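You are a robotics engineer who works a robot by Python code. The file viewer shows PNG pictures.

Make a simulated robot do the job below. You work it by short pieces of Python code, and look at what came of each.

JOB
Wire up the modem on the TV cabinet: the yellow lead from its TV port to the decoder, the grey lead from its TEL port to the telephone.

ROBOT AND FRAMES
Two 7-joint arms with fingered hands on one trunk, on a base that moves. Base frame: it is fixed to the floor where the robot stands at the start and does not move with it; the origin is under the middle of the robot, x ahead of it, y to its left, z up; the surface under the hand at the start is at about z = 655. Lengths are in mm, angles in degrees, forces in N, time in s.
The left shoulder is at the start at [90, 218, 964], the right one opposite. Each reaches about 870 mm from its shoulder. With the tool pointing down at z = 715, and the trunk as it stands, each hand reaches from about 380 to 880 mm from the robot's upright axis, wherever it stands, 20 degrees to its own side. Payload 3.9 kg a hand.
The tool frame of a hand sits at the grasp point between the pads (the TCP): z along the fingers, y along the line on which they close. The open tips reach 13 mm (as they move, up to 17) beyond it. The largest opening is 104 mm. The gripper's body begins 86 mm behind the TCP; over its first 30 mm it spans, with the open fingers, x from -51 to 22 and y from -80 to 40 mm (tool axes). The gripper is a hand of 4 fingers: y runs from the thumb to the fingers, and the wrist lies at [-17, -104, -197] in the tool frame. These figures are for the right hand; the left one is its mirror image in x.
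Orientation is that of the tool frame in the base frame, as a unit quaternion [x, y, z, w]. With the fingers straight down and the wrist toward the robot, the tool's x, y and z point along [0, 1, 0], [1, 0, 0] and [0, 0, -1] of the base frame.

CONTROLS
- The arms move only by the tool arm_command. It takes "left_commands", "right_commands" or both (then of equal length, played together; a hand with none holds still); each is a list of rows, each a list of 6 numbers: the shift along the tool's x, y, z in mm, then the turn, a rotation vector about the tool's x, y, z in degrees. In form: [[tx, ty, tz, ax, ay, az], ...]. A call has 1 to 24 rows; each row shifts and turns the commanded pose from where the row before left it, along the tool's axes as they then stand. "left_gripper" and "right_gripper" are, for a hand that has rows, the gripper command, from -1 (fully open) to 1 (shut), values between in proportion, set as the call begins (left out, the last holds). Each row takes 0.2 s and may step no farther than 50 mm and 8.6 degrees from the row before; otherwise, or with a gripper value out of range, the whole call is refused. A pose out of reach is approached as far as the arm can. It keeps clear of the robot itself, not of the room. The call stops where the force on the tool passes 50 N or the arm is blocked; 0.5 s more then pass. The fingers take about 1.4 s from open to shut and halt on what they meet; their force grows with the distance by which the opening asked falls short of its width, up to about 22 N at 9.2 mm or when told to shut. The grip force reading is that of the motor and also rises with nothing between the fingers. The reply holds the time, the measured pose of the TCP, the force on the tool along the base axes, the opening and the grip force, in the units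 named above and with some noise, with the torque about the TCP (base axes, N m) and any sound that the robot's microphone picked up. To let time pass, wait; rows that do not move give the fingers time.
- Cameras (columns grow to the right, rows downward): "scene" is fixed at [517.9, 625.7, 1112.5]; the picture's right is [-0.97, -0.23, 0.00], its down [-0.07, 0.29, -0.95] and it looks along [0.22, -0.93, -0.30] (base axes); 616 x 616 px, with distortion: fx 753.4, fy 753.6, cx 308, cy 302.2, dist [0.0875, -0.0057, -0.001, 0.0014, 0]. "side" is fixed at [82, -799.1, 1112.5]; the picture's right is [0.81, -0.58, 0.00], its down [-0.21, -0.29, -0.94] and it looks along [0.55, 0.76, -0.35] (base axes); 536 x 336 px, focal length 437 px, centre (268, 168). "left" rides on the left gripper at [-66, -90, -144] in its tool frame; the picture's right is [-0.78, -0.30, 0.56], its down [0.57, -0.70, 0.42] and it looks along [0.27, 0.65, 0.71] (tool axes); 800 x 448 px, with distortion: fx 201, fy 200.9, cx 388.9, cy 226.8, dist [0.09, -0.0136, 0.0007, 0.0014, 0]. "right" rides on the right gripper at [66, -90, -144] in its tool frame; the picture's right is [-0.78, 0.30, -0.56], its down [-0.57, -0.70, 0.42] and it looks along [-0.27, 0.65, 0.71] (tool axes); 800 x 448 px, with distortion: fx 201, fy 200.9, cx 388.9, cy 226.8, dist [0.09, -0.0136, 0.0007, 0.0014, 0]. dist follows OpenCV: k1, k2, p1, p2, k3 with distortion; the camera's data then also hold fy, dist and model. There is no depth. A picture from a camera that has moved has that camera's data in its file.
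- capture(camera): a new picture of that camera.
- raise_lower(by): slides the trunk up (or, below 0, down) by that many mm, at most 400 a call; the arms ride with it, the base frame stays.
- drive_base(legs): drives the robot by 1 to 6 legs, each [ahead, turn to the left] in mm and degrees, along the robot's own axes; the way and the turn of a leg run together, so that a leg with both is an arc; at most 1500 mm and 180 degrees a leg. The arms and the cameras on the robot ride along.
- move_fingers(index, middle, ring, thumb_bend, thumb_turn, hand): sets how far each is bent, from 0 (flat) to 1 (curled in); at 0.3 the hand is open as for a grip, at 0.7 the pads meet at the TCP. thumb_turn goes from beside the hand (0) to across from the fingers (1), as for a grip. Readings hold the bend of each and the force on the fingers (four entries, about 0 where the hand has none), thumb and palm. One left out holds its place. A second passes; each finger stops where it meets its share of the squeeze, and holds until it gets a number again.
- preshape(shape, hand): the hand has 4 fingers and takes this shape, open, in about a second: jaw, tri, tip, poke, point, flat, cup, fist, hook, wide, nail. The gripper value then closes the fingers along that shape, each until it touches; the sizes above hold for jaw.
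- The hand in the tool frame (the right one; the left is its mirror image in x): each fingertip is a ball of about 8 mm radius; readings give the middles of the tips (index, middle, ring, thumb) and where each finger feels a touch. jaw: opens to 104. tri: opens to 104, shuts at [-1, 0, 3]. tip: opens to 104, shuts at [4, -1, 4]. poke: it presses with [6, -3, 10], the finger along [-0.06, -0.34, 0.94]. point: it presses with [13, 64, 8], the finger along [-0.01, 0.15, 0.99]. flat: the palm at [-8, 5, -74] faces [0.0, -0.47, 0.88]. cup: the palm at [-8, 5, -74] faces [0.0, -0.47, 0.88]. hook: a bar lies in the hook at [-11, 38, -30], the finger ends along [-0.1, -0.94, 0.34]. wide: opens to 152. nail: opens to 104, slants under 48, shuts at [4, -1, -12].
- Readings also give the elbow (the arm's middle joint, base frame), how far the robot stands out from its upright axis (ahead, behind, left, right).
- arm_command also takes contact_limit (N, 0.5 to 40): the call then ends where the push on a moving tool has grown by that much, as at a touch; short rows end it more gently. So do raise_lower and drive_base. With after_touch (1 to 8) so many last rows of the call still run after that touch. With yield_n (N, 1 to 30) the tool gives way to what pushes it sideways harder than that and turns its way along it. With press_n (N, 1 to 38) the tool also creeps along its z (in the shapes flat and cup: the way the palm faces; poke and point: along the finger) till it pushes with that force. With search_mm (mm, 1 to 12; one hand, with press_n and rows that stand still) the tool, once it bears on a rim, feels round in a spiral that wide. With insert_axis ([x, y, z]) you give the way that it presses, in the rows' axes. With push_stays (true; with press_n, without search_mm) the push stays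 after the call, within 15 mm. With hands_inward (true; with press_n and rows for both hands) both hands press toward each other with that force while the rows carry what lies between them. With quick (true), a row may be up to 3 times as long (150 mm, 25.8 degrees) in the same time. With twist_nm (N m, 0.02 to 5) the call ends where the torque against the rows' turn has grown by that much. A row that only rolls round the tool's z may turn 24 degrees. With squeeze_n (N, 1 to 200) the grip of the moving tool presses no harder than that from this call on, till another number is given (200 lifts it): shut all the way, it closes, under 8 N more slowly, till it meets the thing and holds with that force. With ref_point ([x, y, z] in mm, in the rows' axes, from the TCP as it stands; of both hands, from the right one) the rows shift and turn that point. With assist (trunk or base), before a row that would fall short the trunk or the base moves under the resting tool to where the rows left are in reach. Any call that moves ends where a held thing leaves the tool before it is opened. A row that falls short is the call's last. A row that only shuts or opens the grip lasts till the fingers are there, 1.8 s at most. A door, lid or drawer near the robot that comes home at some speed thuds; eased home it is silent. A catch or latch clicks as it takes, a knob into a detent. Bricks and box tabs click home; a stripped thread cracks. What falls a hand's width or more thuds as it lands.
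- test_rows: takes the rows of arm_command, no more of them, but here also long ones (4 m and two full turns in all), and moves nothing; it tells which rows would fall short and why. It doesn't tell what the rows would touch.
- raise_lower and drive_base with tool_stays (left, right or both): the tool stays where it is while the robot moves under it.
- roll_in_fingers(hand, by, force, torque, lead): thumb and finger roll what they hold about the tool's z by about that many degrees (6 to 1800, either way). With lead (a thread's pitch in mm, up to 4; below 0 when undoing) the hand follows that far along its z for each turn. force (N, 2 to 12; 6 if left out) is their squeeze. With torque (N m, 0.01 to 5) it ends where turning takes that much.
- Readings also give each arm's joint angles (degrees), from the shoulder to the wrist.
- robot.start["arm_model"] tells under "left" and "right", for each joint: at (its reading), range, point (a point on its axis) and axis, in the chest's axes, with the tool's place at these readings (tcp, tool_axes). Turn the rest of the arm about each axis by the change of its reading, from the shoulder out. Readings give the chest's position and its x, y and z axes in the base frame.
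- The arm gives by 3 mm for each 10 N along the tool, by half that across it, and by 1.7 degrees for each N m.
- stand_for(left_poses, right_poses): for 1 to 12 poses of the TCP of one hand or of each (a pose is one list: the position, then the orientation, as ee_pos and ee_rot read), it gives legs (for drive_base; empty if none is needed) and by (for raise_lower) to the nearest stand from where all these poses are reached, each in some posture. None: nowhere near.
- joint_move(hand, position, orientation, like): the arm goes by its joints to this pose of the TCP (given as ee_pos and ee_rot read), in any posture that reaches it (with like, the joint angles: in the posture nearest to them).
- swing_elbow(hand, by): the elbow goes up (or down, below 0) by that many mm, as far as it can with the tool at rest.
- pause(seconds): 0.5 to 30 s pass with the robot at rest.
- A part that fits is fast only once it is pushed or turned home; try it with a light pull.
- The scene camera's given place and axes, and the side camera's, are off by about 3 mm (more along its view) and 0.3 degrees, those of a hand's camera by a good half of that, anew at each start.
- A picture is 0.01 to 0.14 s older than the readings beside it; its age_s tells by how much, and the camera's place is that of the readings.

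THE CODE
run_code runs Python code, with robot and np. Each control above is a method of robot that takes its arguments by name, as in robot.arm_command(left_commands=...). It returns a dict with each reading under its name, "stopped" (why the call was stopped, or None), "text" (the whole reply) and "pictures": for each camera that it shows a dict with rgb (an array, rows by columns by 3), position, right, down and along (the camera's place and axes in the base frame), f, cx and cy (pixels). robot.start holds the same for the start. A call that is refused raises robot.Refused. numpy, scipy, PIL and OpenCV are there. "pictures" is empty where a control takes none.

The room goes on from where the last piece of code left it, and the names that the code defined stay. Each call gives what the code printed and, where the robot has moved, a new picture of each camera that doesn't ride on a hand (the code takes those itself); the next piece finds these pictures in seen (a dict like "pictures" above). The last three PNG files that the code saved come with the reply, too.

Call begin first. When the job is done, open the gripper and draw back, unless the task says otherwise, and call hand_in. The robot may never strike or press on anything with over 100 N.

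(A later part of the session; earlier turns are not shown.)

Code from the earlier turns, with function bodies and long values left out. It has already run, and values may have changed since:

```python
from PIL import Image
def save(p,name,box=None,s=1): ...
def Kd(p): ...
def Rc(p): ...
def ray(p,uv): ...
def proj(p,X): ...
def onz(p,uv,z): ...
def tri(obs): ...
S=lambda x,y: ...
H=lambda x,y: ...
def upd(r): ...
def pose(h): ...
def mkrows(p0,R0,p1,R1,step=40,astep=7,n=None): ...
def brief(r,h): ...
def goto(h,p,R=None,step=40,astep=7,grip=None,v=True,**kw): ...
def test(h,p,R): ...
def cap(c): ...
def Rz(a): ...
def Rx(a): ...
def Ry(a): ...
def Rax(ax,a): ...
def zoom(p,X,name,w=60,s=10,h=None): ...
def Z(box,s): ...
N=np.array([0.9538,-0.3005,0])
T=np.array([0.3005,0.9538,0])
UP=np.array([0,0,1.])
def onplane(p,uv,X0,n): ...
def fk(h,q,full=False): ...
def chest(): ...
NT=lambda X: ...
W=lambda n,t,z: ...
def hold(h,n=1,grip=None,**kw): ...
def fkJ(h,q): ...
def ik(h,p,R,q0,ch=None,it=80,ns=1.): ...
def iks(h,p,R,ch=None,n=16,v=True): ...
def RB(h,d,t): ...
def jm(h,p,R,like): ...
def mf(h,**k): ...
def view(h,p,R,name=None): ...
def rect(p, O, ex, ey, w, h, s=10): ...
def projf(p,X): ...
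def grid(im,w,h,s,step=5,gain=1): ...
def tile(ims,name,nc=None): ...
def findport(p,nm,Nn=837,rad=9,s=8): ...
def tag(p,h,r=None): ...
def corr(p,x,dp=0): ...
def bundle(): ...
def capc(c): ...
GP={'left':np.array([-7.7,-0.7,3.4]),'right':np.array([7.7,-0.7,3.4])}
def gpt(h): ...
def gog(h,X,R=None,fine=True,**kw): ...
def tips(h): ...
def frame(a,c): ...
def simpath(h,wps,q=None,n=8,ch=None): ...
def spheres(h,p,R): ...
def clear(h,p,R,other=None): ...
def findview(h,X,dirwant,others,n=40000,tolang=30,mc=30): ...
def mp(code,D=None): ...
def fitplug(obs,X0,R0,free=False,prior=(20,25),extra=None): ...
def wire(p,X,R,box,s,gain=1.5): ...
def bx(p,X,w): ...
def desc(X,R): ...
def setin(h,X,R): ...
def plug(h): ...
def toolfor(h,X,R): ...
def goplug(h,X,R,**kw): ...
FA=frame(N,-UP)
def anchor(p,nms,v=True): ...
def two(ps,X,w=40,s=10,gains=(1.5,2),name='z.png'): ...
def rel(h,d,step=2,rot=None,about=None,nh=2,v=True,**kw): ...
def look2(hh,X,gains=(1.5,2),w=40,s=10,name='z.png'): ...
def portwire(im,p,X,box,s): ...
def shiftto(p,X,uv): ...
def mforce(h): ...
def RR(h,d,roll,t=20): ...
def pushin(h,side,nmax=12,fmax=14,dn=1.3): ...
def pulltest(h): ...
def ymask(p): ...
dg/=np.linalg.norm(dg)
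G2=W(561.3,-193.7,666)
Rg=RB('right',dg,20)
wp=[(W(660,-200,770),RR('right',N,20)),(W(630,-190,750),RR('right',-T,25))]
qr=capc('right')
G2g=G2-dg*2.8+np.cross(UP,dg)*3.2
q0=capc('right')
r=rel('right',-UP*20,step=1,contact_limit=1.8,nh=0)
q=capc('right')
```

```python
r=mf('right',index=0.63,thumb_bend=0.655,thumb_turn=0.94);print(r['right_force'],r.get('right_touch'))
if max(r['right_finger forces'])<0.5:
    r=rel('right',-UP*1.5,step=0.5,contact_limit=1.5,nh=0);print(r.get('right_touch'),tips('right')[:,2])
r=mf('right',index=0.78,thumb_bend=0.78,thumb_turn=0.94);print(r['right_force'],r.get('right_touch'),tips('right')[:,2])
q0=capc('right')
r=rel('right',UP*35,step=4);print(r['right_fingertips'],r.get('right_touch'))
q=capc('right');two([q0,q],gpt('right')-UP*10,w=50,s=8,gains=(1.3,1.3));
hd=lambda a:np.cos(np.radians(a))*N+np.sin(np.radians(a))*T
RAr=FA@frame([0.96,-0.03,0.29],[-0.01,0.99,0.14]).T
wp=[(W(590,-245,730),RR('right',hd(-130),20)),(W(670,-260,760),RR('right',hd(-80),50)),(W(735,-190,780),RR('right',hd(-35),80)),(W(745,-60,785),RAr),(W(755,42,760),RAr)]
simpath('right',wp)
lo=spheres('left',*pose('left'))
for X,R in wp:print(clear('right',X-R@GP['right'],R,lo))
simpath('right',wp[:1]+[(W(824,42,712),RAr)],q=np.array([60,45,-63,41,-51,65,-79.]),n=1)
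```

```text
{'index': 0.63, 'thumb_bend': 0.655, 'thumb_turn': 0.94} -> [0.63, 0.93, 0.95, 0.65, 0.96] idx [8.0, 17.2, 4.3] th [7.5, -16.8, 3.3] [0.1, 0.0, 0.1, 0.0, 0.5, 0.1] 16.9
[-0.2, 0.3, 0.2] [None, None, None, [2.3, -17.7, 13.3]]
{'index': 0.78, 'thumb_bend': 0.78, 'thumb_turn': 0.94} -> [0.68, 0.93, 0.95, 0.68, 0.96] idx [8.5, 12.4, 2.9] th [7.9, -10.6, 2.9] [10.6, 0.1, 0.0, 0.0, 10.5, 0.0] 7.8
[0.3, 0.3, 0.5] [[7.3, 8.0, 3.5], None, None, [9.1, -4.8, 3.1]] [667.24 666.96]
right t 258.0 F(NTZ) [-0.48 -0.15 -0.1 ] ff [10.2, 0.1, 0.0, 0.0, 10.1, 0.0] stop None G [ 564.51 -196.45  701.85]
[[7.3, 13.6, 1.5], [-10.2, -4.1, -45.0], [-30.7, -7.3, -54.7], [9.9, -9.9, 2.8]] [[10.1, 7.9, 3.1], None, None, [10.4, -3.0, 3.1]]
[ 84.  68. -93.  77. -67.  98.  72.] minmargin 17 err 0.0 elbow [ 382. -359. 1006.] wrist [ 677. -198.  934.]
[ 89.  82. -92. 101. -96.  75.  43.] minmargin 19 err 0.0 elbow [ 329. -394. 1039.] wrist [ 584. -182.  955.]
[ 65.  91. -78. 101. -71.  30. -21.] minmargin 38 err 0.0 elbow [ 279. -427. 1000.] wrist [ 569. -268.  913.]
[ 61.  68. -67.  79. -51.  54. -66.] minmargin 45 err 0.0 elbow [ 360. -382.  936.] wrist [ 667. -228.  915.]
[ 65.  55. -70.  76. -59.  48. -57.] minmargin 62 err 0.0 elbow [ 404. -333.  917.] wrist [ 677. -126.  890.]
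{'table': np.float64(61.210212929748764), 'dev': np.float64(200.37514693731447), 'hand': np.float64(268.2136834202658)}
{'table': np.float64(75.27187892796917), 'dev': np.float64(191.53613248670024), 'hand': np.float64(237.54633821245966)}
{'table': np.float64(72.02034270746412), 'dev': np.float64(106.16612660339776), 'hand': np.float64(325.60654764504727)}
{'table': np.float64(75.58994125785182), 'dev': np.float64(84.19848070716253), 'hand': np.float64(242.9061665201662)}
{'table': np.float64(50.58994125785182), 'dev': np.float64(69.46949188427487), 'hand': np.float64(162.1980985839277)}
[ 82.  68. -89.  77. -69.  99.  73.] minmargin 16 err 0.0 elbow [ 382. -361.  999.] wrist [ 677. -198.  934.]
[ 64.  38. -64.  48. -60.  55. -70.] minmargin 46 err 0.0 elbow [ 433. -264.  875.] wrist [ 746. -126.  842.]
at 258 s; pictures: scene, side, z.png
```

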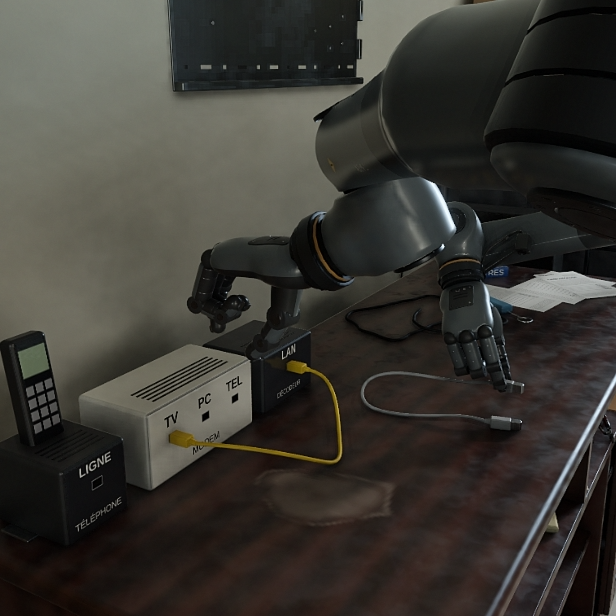

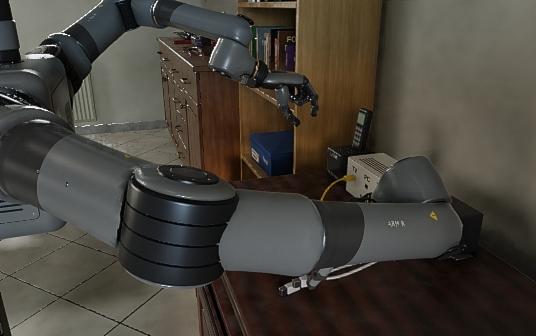

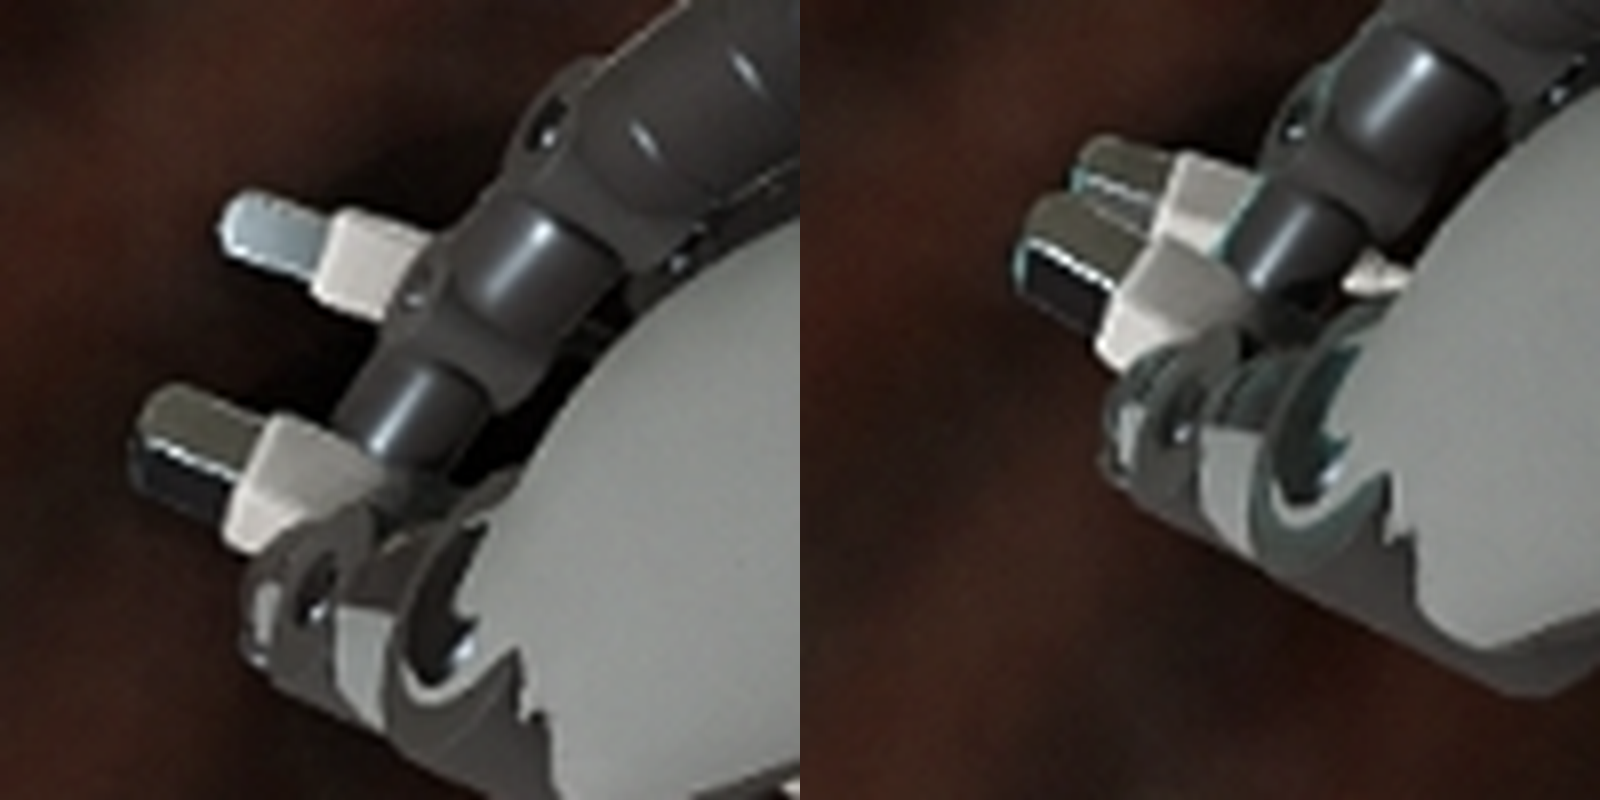

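```python
r=rel('right',-UP*20,step=4)
r=mf('right',index=0.83,thumb_bend=0.83,thumb_turn=0.96);print(r.get('right_touch'))
q0=capc('right')
r=rel('right',UP*20,step=4);print(r['right_fingertips'],r.get('right_touch'))
q=capc('right');two([q0,q],gpt('right')-UP*10,w=50,s=8,gains=(1.3,1.3));
```

```text
right t 259.6 F(NTZ) [-0.05  0.51  0.4 ] ff [10.2, 0.1, 0.1, 0.0, 10.2, 0.0] stop None G [ 565.41 -195.96  681.15]
{'index': 0.83, 'thumb_bend': 0.83, 'thumb_turn': 0.96} -> [0.65, 0.93, 0.95, 0.68, 0.98] idx [7.7, 15.9, 2.8] th [7.2, -8.1, 1.8] [11.2, 0.1, 0.0, 0.0, 11.3, 0.0] 7.7
[[8.3, 10.7, 3.6], None, None, [6.9, -0.9, 1.8]]
right t 262.0 F(NTZ) [-0.01 -0.63 -0.6 ] ff [9.8, 0.0, 0.1, 0.0, 9.8, 0.1] stop None G [ 563.97 -196.41  701.95]
[[8.1, 15.6, 3.6], [-10.2, -4.1, -45.0], [-30.7, -7.3, -54.7], [14.3, -7.4, 1.9]] [[10.2, 9.8, 1.6], None, None, [11.7, -2.4, 2.1]]
at 262 s; pictures: scene, side, z.png
```

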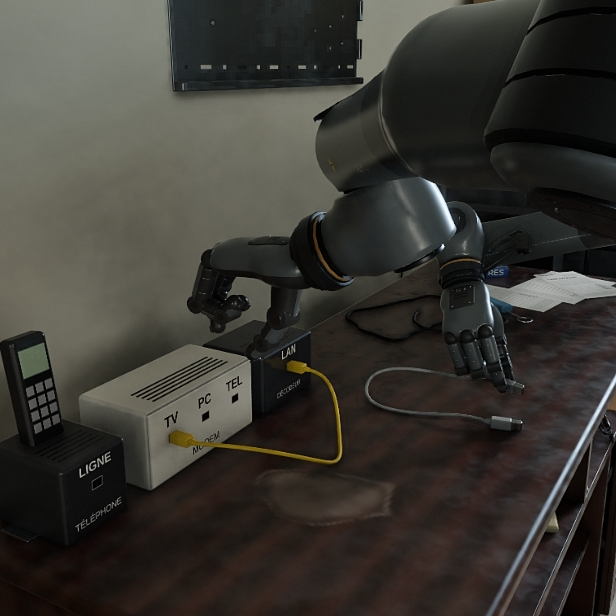

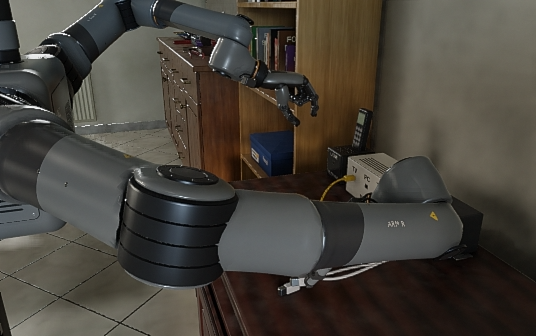

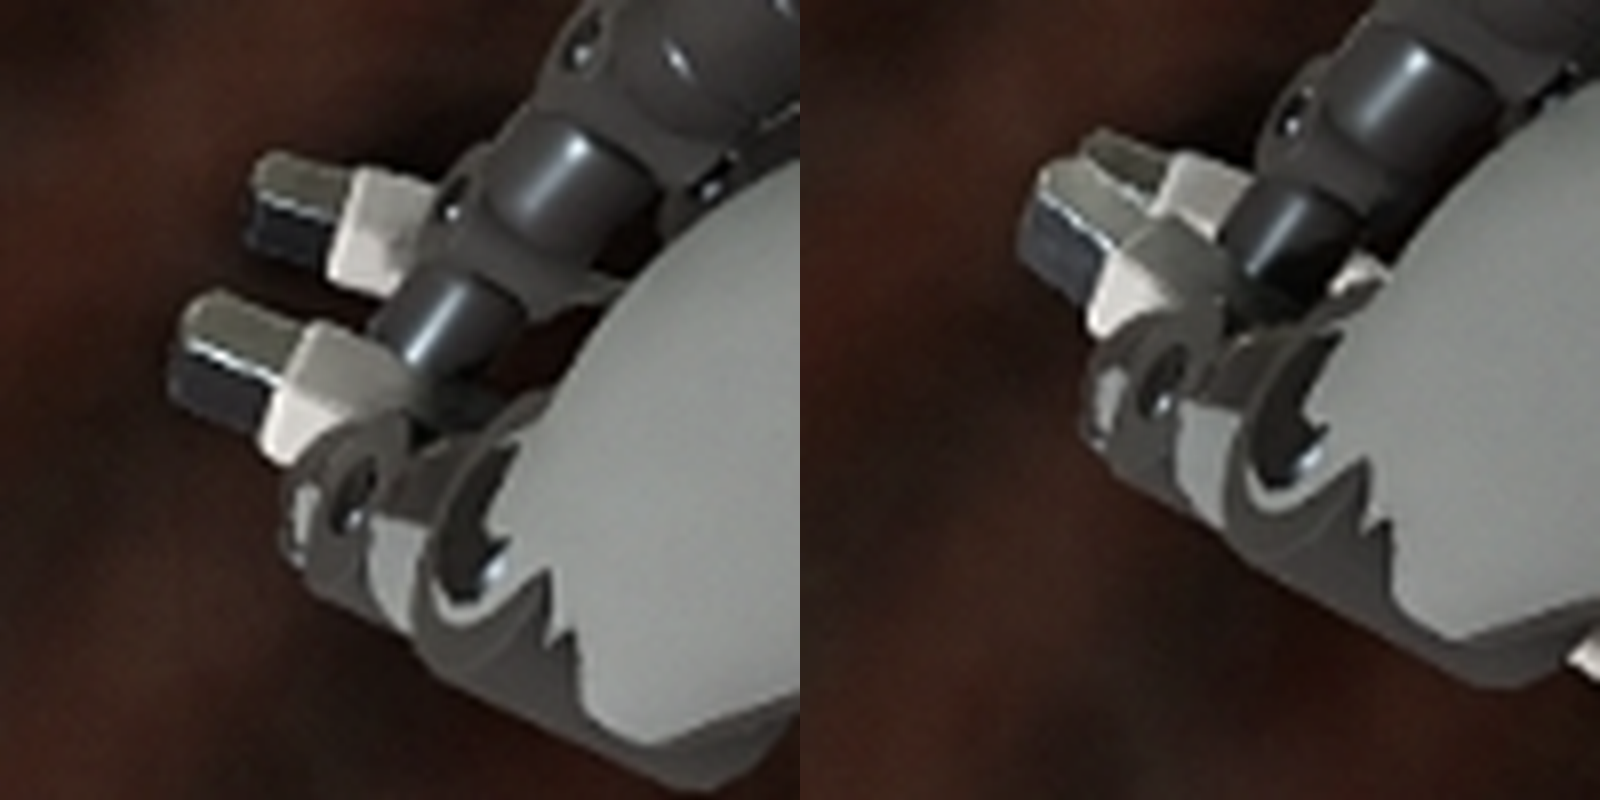

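```python
print(r['right_bend'],r['right_fingertips'],r['right_finger forces'],r['right_grip_force'])
r=rel('right',-UP*30,step=5,nh=1);print(r['right_bend'],r['right_fingertips'][0],r['right_fingertips'][3],r.get('right_touch'))
r=rel('right',-UP*6,step=0.8,contact_limit=1.5,nh=0);print(r['right_bend'],r['right_fingertips'][0],r['right_fingertips'][3],r.get('right_touch'))
q0=capc('right')
two([q0,capc('scene')],gpt('right'),w=50,s=8,gains=(1.3,1.8));
```

```text
[0.66, 0.93, 0.95, 0.73, 0.92] [[8.1, 15.6, 3.6], [-10.2, -4.1, -45.0], [-30.7, -7.3, -54.7], [14.3, -7.4, 1.9]] [9.8, 0.0, 0.1, 0.0, 9.8, 0.1] 9.9
right t 263.6 F(NTZ) [-0.43  0.7  -0.6 ] ff [9.9, 0.1, 0.0, 0.0, 9.8, 0.0] stop None G [ 564.64 -196.52  671.17]
[0.66, 0.93, 0.95, 0.73, 0.92] [8.1, 15.6, 3.6] [14.3, -7.4, 1.9] [[9.9, 10.5, 1.6], None, None, [12.4, -1.6, 1.3]]
right t 265.4 F(NTZ) [-0.5   0.26  1.1 ] ff [9.9, 0.1, 0.0, 0.0, 9.8, 0.0] stop None G [ 564.71 -196.08  664.67]
[0.66, 0.93, 0.95, 0.73, 0.92] [8.1, 15.6, 3.6] [14.3, -7.4, 1.9] [[9.8, 9.9, 2.2], None, None, [11.8, -1.6, 2.0]]
at 265 s; pictures: scene, side, z.png
```

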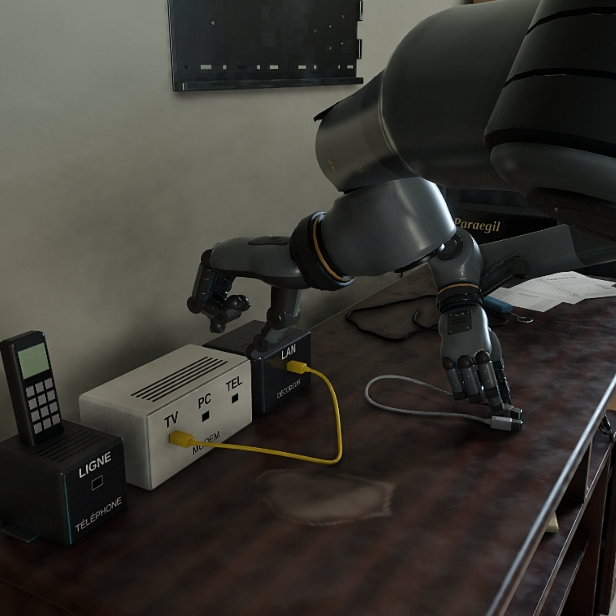

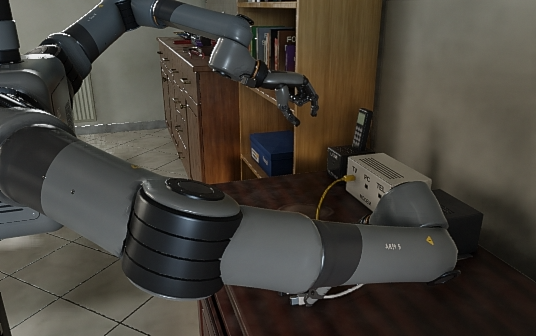

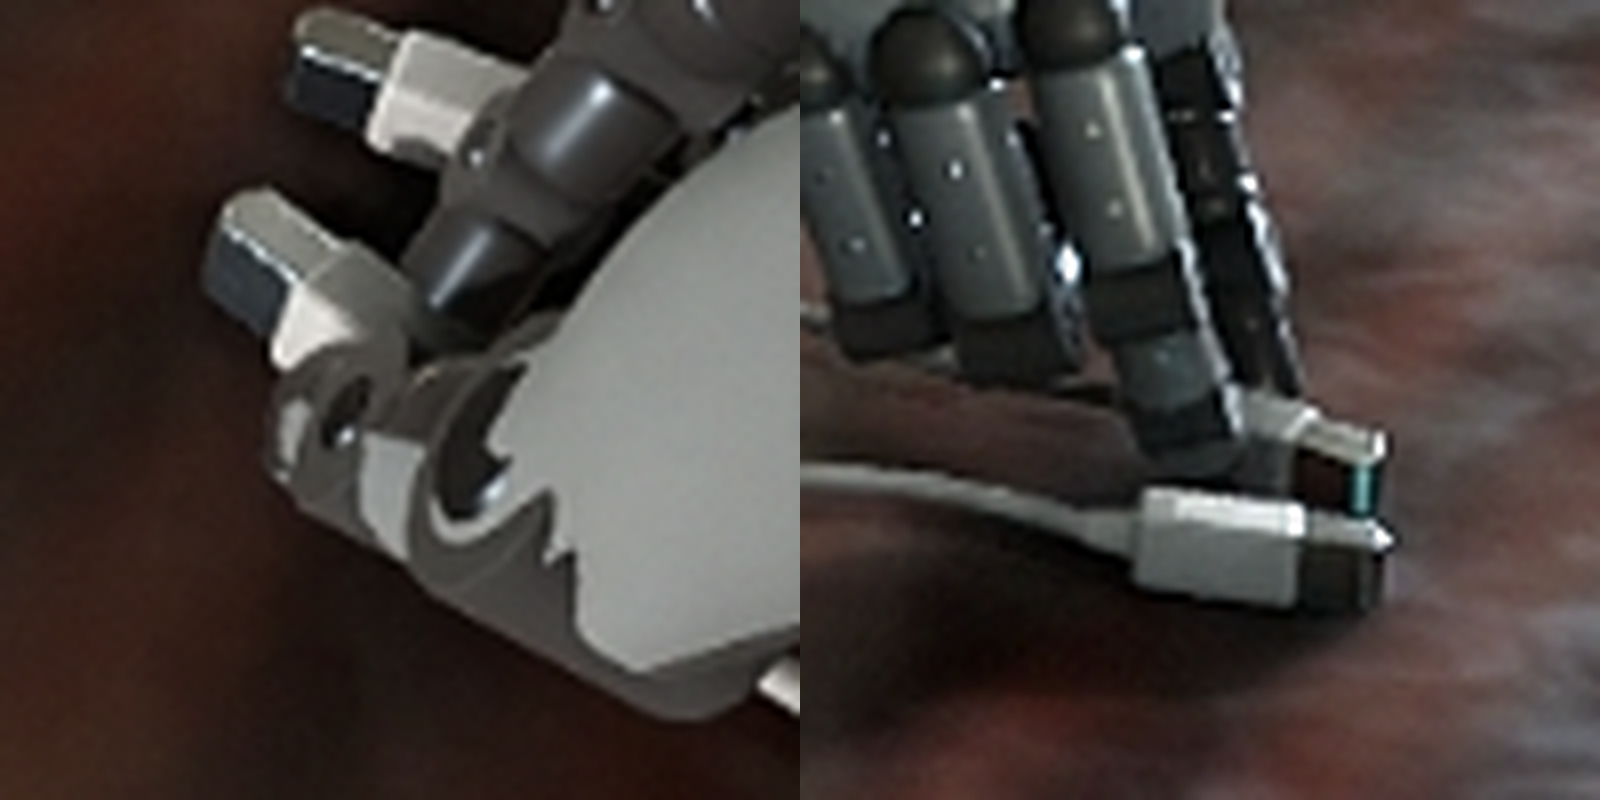

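```python
r=mf('right',index=0.62,thumb_bend=0.61,thumb_turn=0.94)
r=rel('right',UP*25,step=4)
r=rel('right',UP*20-dg*35,step=10)
qr=capc('right');s=capc('scene')
tile([grid(rect(qr,W(561.3,-193.7,668.3),dg,np.cross(UP,dg),40,45,10),40,45,10,gain=1.2)],'z.png')
two([qr,s],W(560,-180,662),w=40,s=10,gains=(1.3,1.8),name='z2.png');
```

```text
{'index': 0.62, 'thumb_bend': 0.61, 'thumb_turn': 0.94} -> [0.62, 0.93, 0.95, 0.59, 0.94] idx [7.9, 18.7, 3.8] th [10.0, -24.8, 4.4] [0.0, 0.0, 0.0, 0.0, 1.5, 0.0] 28.8
right t 268.6 F(NTZ) [-0.2  -0.69  0.2 ] ff [0.0, 0.0, 0.1, 0.0, 0.0, 0.0] stop None G [ 566.25 -196.33  689.97]
right t 270.1 F(NTZ) [0.51 0.37 0.1 ] ff [0.0, 0.0, 0.0, 0.1, 0.0, 0.0] stop None G [ 600.3  -189.59  709.87]
at 270 s; pictures: scene, side, z.png, z2.png
```

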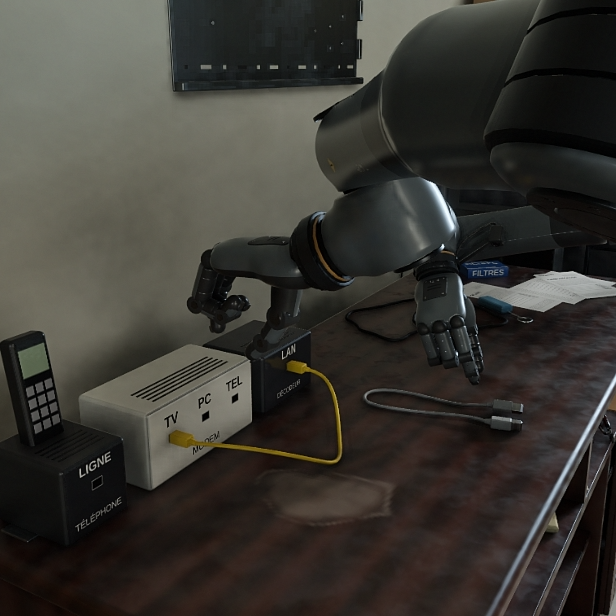

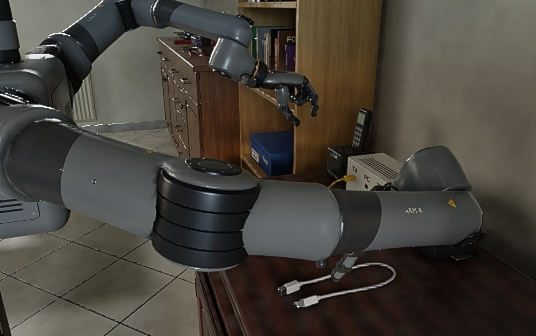

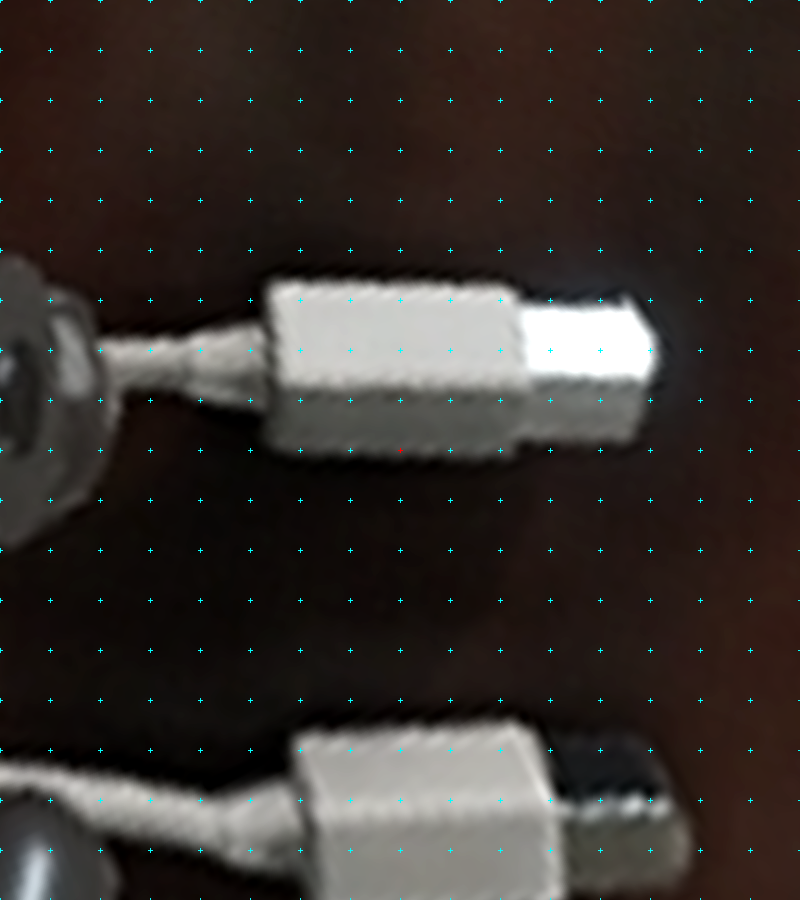

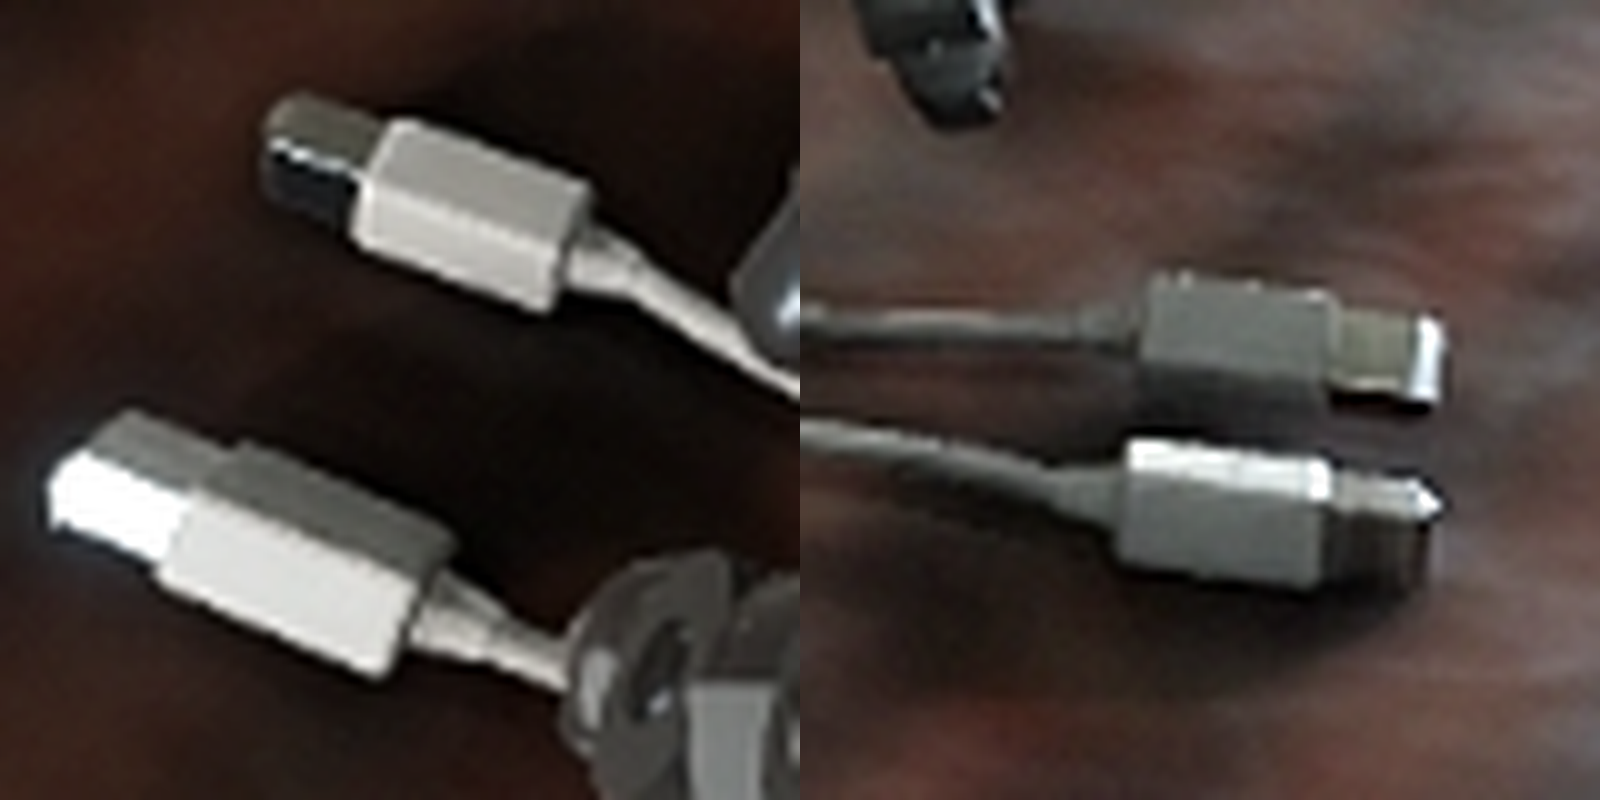

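```python
r=gog('right',W(630,-230,790),RR('right',-T,25),fine=False)
r=gog('right',W(640,-300,830),RR('right',N,20),fine=False)
dl=hd(194);G1=W(559,-157,666);Rl=RB('left',dl,20)
iks('left',G1-Rl@GP['left'],Rl);
wpl=[(W(660,130,820),RR('left',N,20)),(W(620,0,780),RR('left',T,30)),(W(580,-100,750),RR('left',hd(150),10)),(G1+UP*45,Rl),(G1,Rl)]
simpath('left',wpl)
ro=spheres('right',*pose('right'))
for X,R in wpl:print(clear('left',X-R@GP['left'],R,ro))
```

```text
right t 272.9 pos [533.0, -400.7, 792.1] F [-0.5, -0.7, 0.6] T [0.0, -0.01, 0.02] open 24.0 gf 0.1 stop None
  G [ 531.33 -408.98  791.85] NT [ 629.68 -230.42  791.85]
right t 276.0 pos [510.5, -478.2, 830.6] F [-0.6, 0.0, -0.4] T [-0.03, -0.03, -0.02] open 24.0 gf 0.1 stop None
  G [ 518.77 -479.9   830.26] NT [ 639.01 -301.83  830.26]
   [ 68.  15. -66.  80.  89. -56.  -1.] margin 38 elbow NT [447. 271. 863.]
   [  97.   16. -114.   66.  -11.   34.  130.] margin 33 elbow NT [464. 240. 986.]
   [ 70.  13. -70.  57. -74.  55. 153.] margin 19 elbow NT [448. 260. 869.]
   [ 122.   -2. -135.   60. -143.  -41.  -61.] margin 12 elbow NT [ 411.  127. 1064.]
[107.  53. -93.  94. -90.  89. -20.] minmargin 26 err 0.0 elbow [ 417.  394. 1089.] wrist [ 569.   94. 1024.]
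[ 109.   12. -102.   51.  -60.   96.   64.] minmargin 19 err 0.0 elbow [ 448.  199. 1046.] wrist [620. -91. 987.]
[  96.   -6. -107.   14.  -26.   95.  103.] minmargin 6 err 0.0 elbow [431. 139. 953.] wrist [695. -84. 945.]
[  93.   20. -100.   65.  -34.   42.  145.] minmargin 24 err 0.0 elbow [466. 260. 977.] wrist [623. -34. 890.]
[  92.   17. -108.   64.  -24.   37.  136.] minmargin 29 err 0.0 elbow [465. 249. 967.] wrist [623. -34. 845.]
{'table': np.float64(151.21021292974876), 'dev': np.float64(177.55969170695008), 'hand': np.float64(245.76354995226313)}
{'table': np.float64(108.8051330420983), 'dev': np.float64(203.242151112934), 'hand': np.float64(78.70880953163334)}
{'table': np.float64(81.3496601336426), 'dev': np.float64(192.3314566531161), 'hand': np.float64(92.72015478101778)}
{'table': np.float64(42.478483091312), 'dev': np.float64(194.63676946088998), 'hand': np.float64(99.44648986143233)}
{'table': np.float64(-2.5215169086879996), 'dev': np.float64(180.28462853610313), 'hand': np.float64(123.1699794474076)}
at 276 s; pictures: scene, side
```

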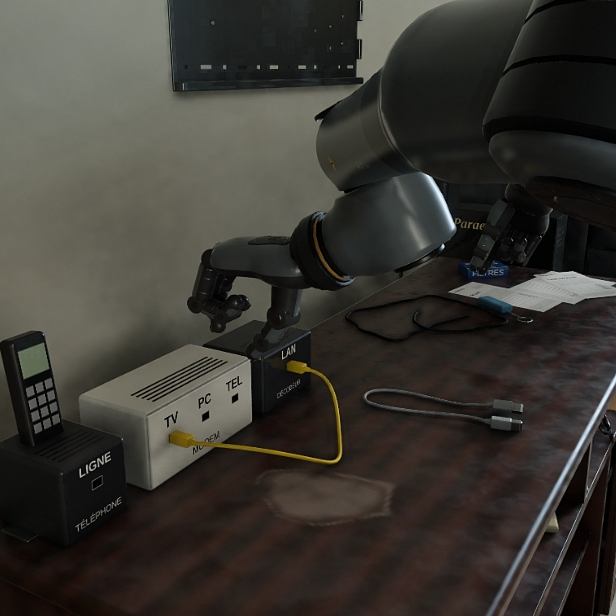

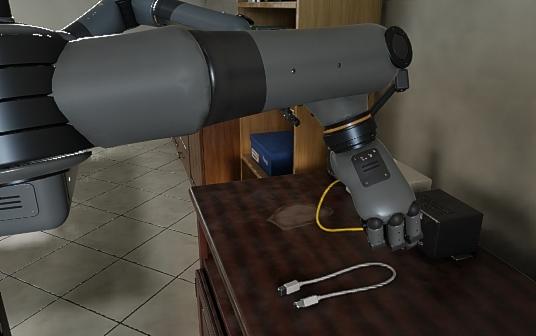

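```python
r=gog('right',W(620,-430,850),RR('right',hd(20),20),fine=False)
r=mf('left',index=0.62,thumb_bend=0.62,thumb_turn=0.94)
wpl=[(W(660,170,820),RR('left',N,20)),(W(600,110,780),RR('left',T,30)),(W(560,20,760),RR('left',hd(150),10)),(W(560,-70,740),Rl)]
simpath('left',wpl)
for X,R in wpl:
    r=gog('left',X,R,fine=False);assert not r['stopped']
r=gog('left',G1+UP*45-dl*25,Rl,step=20);print(r['left_joint angles'])
ql=capc('left');save(ql,'l.png',s=2)
tile([grid(rect(ql,W(559,-157,668.3),dl,np.cross(UP,dl),40,45,10),40,45,10,gain=1.2)],'z.png')
```

```text
right t 277.4 pos [454.1, -595.8, 847.8] F [0.3, -0.4, -0.7] T [-0.01, -0.03, 0.02] open 24.0 gf 0.1 stop None
  G [ 462.45 -594.58  847.56] NT [ 619.76 -428.14  847.56]
{'index': 0.62, 'thumb_bend': 0.62, 'thumb_turn': 0.94} -> [0.62, 0.93, 0.95, 0.61, 0.96] idx [-8.4, 18.0, 3.8] th [-7.7, -21.1, 4.1] [0.0, 0.0, 0.0, 0.0, 0.1, 0.0] 24.1
[105.  60. -93.  98. -92.  88. -23.] minmargin 27 err 0.0 elbow [ 400.  425. 1086.] wrist [ 569.  134. 1024.]
[ 108.   36. -102.   79.  -64.   91.   68.] minmargin 22 err 0.0 elbow [ 447.  312. 1076.] wrist [600.  19. 987.]
[ 95.  30. -97.  63. -39.  83. 110.] minmargin 23 err 0.0 elbow [ 464.  303. 1007.] wrist [675.  36. 955.]
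[  93.   37. -100.   80.  -35.   43.  143.] minmargin 29 err 0.0 elbow [ 458.  342. 1006.] wrist [624.  53. 920.]
left t 281.7 pos [671.4, -32.6, 821.3] F [0.4, -0.9, 0.3] T [0.06, -0.01, 0.02] open 24.0 gf 0.0 stop None
  G [679.16 -35.91 820.99] NT [658.58 169.83 820.99]
left t 284.7 pos [601.2, -83.6, 779.1] F [-0.5, -0.4, -0.2] T [0.0, -0.03, 0.0] open 24.0 gf 0.0 stop None
  G [604.54 -75.84 778.97] NT [599.4  109.33 778.97]
left t 287.0 pos [546.7, -156.1, 761.8] F [-0.4, 0.2, -0.2] T [-0.03, 0.03, 0.04] open 24.0 gf 0.0 stop None
  G [ 541.64 -149.35  761.37] NT [561.49  20.31 761.37]
left t 288.8 pos [521.1, -236.5, 738.9] F [0.9, 1.1, 0.3] T [-0.02, 0.0, -0.01] open 24.0 gf 0.1 stop None
  G [ 512.76 -235.27  738.33] NT [559.77 -70.32 738.33]
left t 292.0 pos [519.3, -319.8, 710.9] F [-0.7, -0.1, -0.1] T [0.01, -0.02, 0.03] open 24.0 gf 0.0 stop None
  G [ 510.95 -318.63  710.32] NT [ 583.1  -150.37  710.32]
[84.5, 18.1, -84.9, 57.3, -50.7, 51.3, 149.0]
at 292 s; pictures: scene, side, l.png, z.png
```

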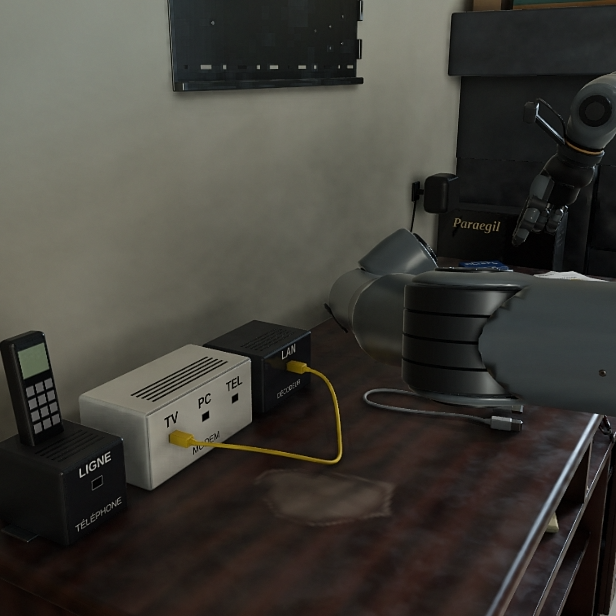

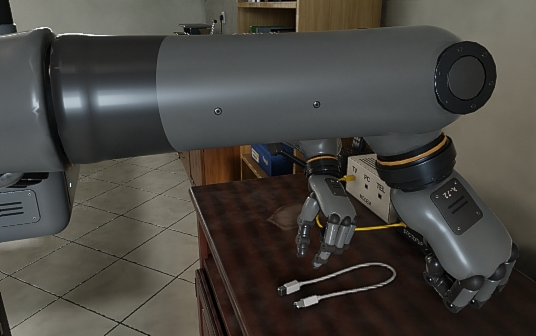

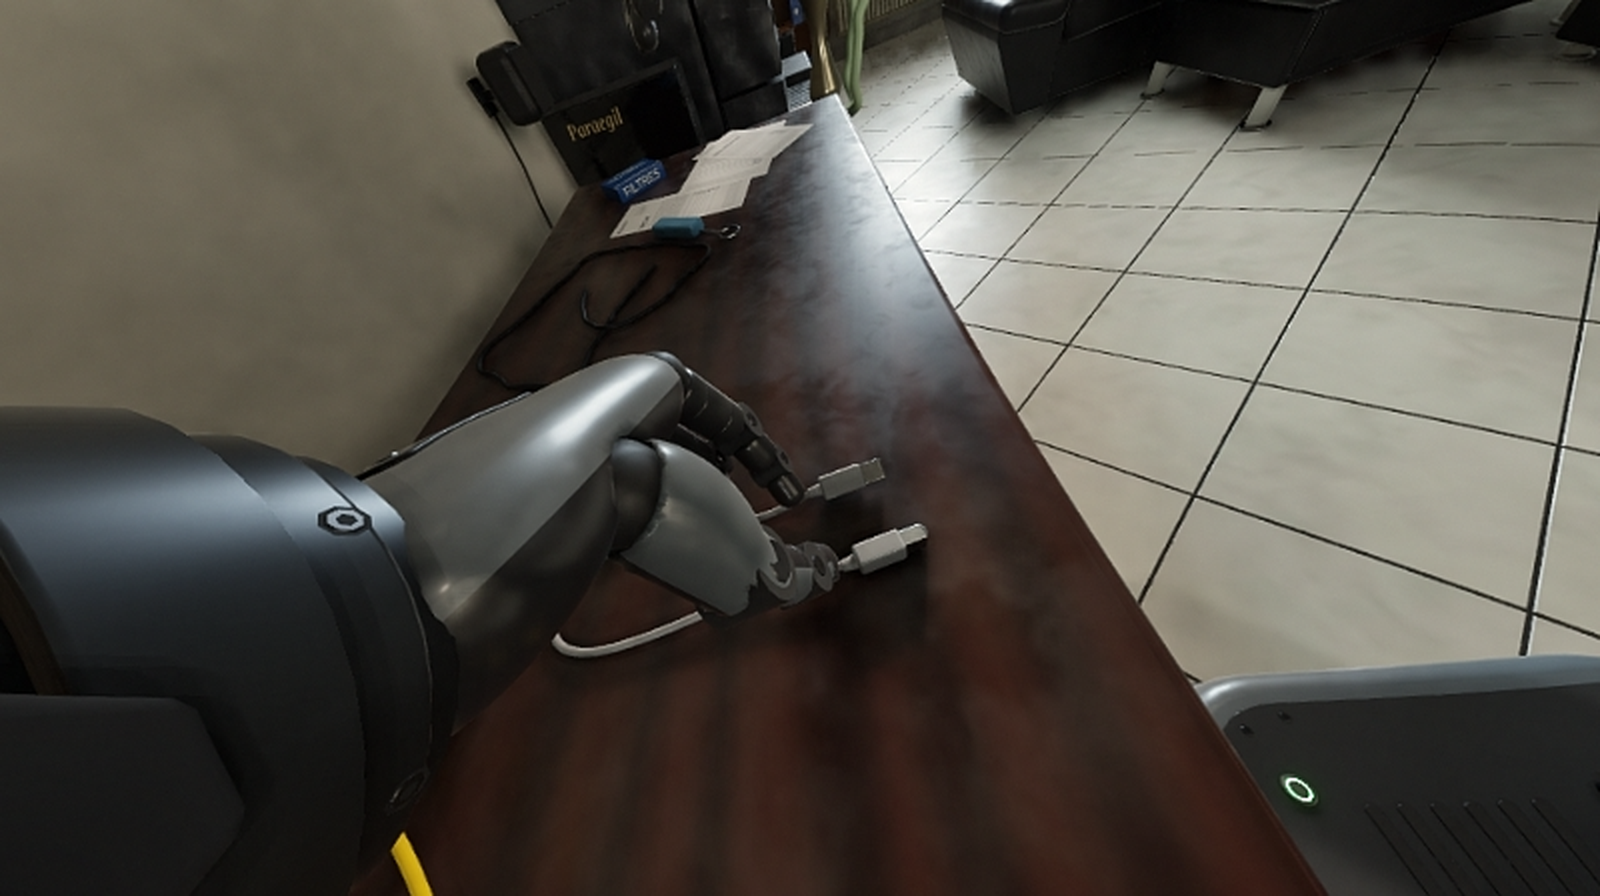

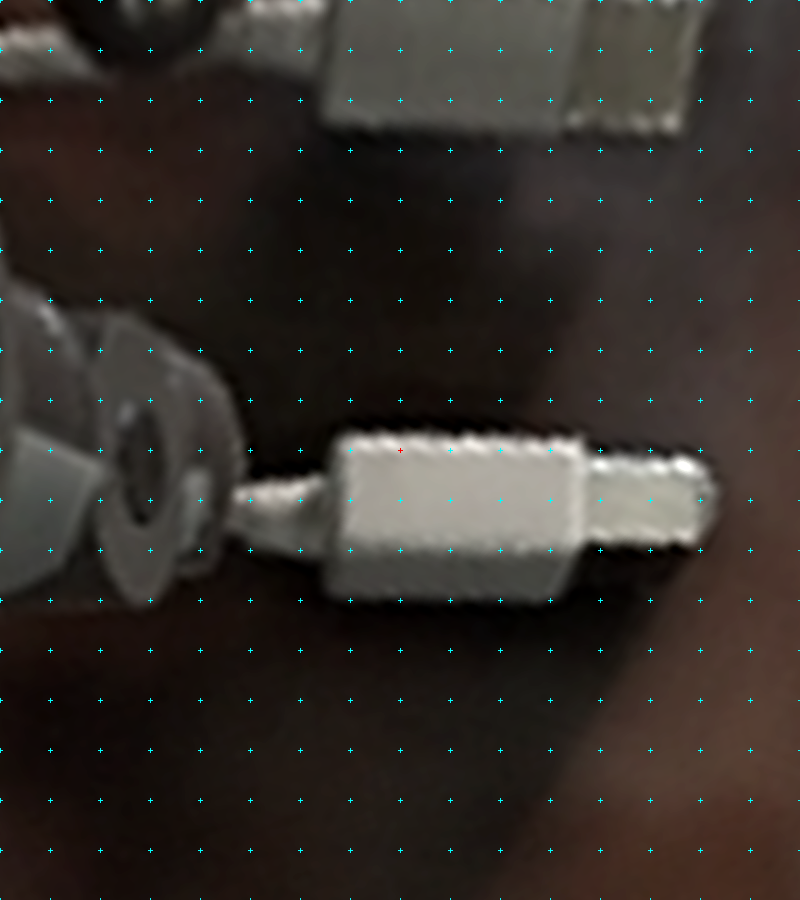

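```python
G1g=G1+dl*4.5-np.cross(UP,dl)*7.2
r=gog('left',G1g+UP*16,Rl,step=8)
r=rel('left',-UP*20,step=1,contact_limit=1.8,nh=0)
print(r.get('left_touch'),tips('left')[:,2])
q0=capc('left');X0=gpt('left')
two([q0,q0],X0,w=50,s=8,gains=(1.3,1.3));
```

```text
left t 295.1 pos [491.7, -311.2, 684.4] F [0.1, -0.3, 0.2] T [-0.01, 0.0, -0.03] open 24.0 gf 0.1 stop None
  G [ 483.37 -309.95  683.84] NT [ 554.17 -150.38  683.84]
left t 299.8 F(NTZ) [0.74 0.65 2.5 ] ff [0.0, 0.0, 0.0, 0.0, 2.5, 0.0] stop stopped in row 20 (left hand): the force on the tool changed by as much as was asked; the commanded pose now lies on the row's line, as far along as the tool got G [ 553.13 -148.73  665.64]
[None, None, None, [-1.8, -23.9, 13.7]] [665.57 664.75]
at 300 s; pictures: scene, side, z.png
```

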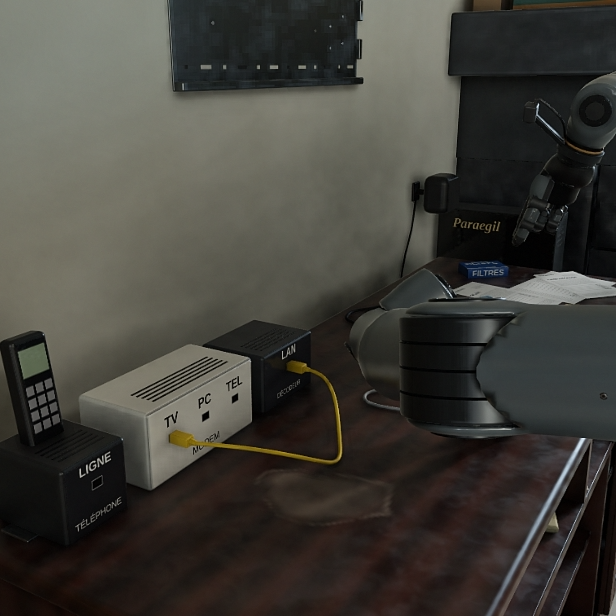

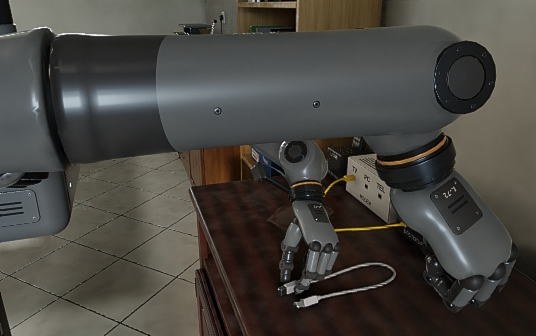

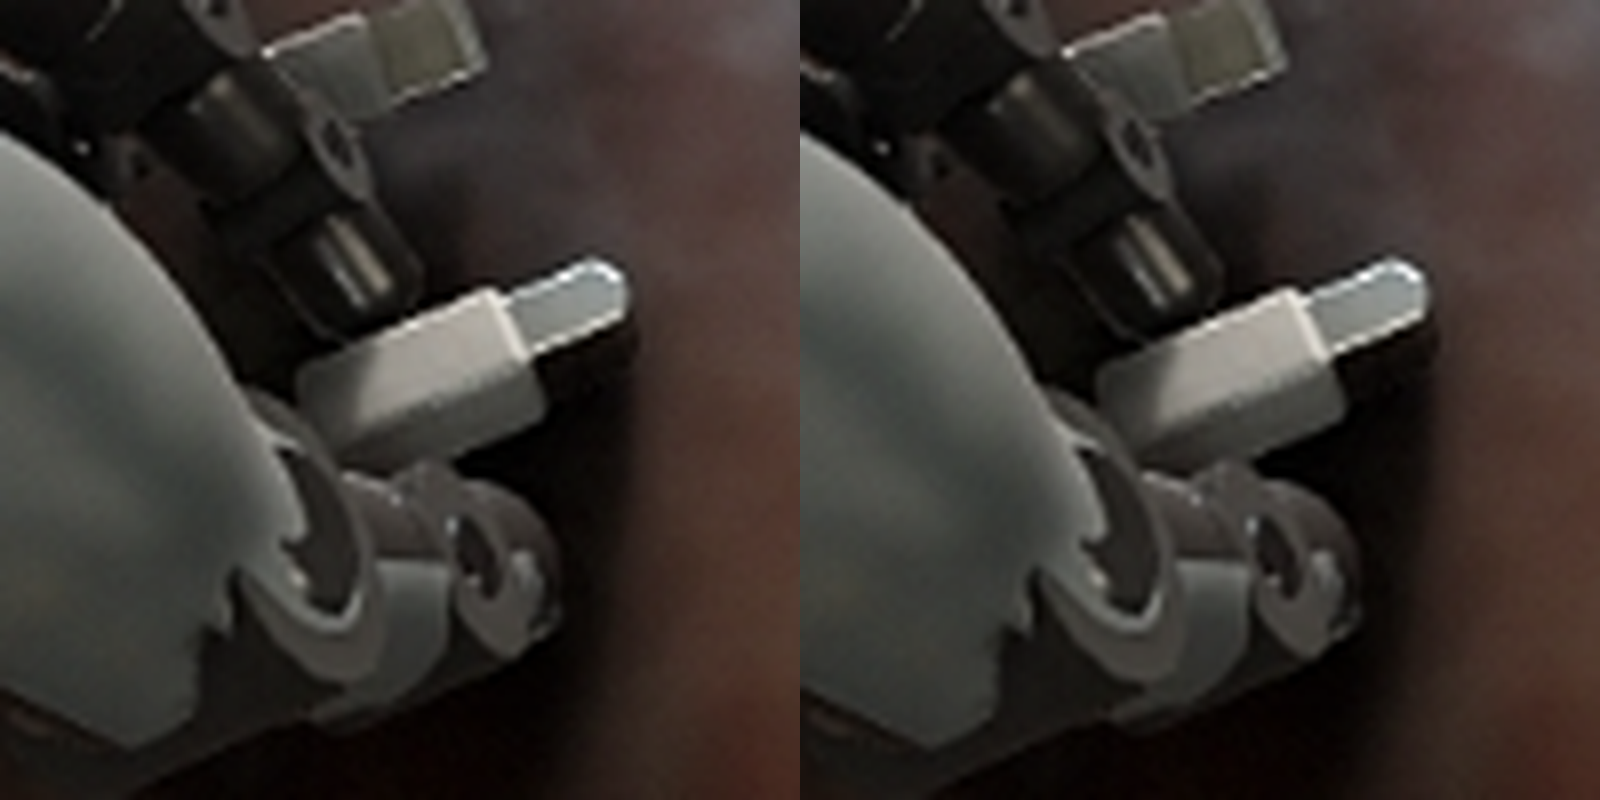

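```python
r=rel('left',UP*0.7,nh=1)
r=mf('left',index=0.78,thumb_bend=0.78,thumb_turn=0.94);print(r['left_force'],r.get('left_touch'),tips('left')[:,2])
q0=capc('left')
r=rel('left',UP*15,step=3);print(r['left_bend'],r['left_fingertips'],r.get('left_touch'))
r=rel('left',UP*20,step=4);print(r['left_bend'],r['left_fingertips'],r.get('left_touch'))
q=capc('left')
tile([Image.fromarray(p['rgb']).crop((350,210,450,310)).resize((800,800),Image.LANCZOS) for p in (q0,q)],'z.png')
```

```text
left t 300.7 F(NTZ) [ 0.35 -0.1  -0.5 ] ff [0.1, 0.0, 0.0, 0.0, 0.1, 0.0] stop None G [ 552.93 -149.09  665.44]
{'index': 0.78, 'thumb_bend': 0.78, 'thumb_turn': 0.94} -> [0.62, 0.93, 0.95, 0.73, 0.97] idx [-8.4, 18.0, 3.8] th [-8.0, -3.7, 0.7] [13.4, 0.1, 0.1, 0.0, 13.4, 0.0] 8.0
[-0.2, -0.3, -0.1] [[-8.0, 13.6, 3.0], None, None, [-9.5, 0.6, 2.0]] [665.37 668.04]
left t 303.3 F(NTZ) [0.2  0.69 0.9 ] ff [13.4, 0.0, 0.0, 0.0, 13.4, 0.1] stop None G [ 553.4  -149.92  679.43]
[0.62, 0.93, 0.95, 0.73, 0.97] [[-8.4, 18.0, 3.8], [11.6, -3.5, -45.7], [29.8, -7.3, -54.1], [-7.3, -5.0, 0.8]] [[-7.7, 14.0, 3.2], None, None, [-8.9, 1.4, 2.0]]
left t 304.8 F(NTZ) [ 0.14 -1.11 -0.3 ] ff [13.4, 0.0, 0.0, 0.0, 13.4, 0.0] stop None G [ 552.59 -151.01  700.13]
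[0.62, 0.93, 0.95, 0.73, 0.97] [[-8.4, 18.0, 3.8], [11.6, -3.5, -45.7], [29.8, -7.3, -54.1], [-7.3, -5.0, 0.8]] [[-7.8, 13.7, 3.3], None, None, [-9.6, 1.4, 1.6]]
at 305 s; pictures: scene, side, z.png
```

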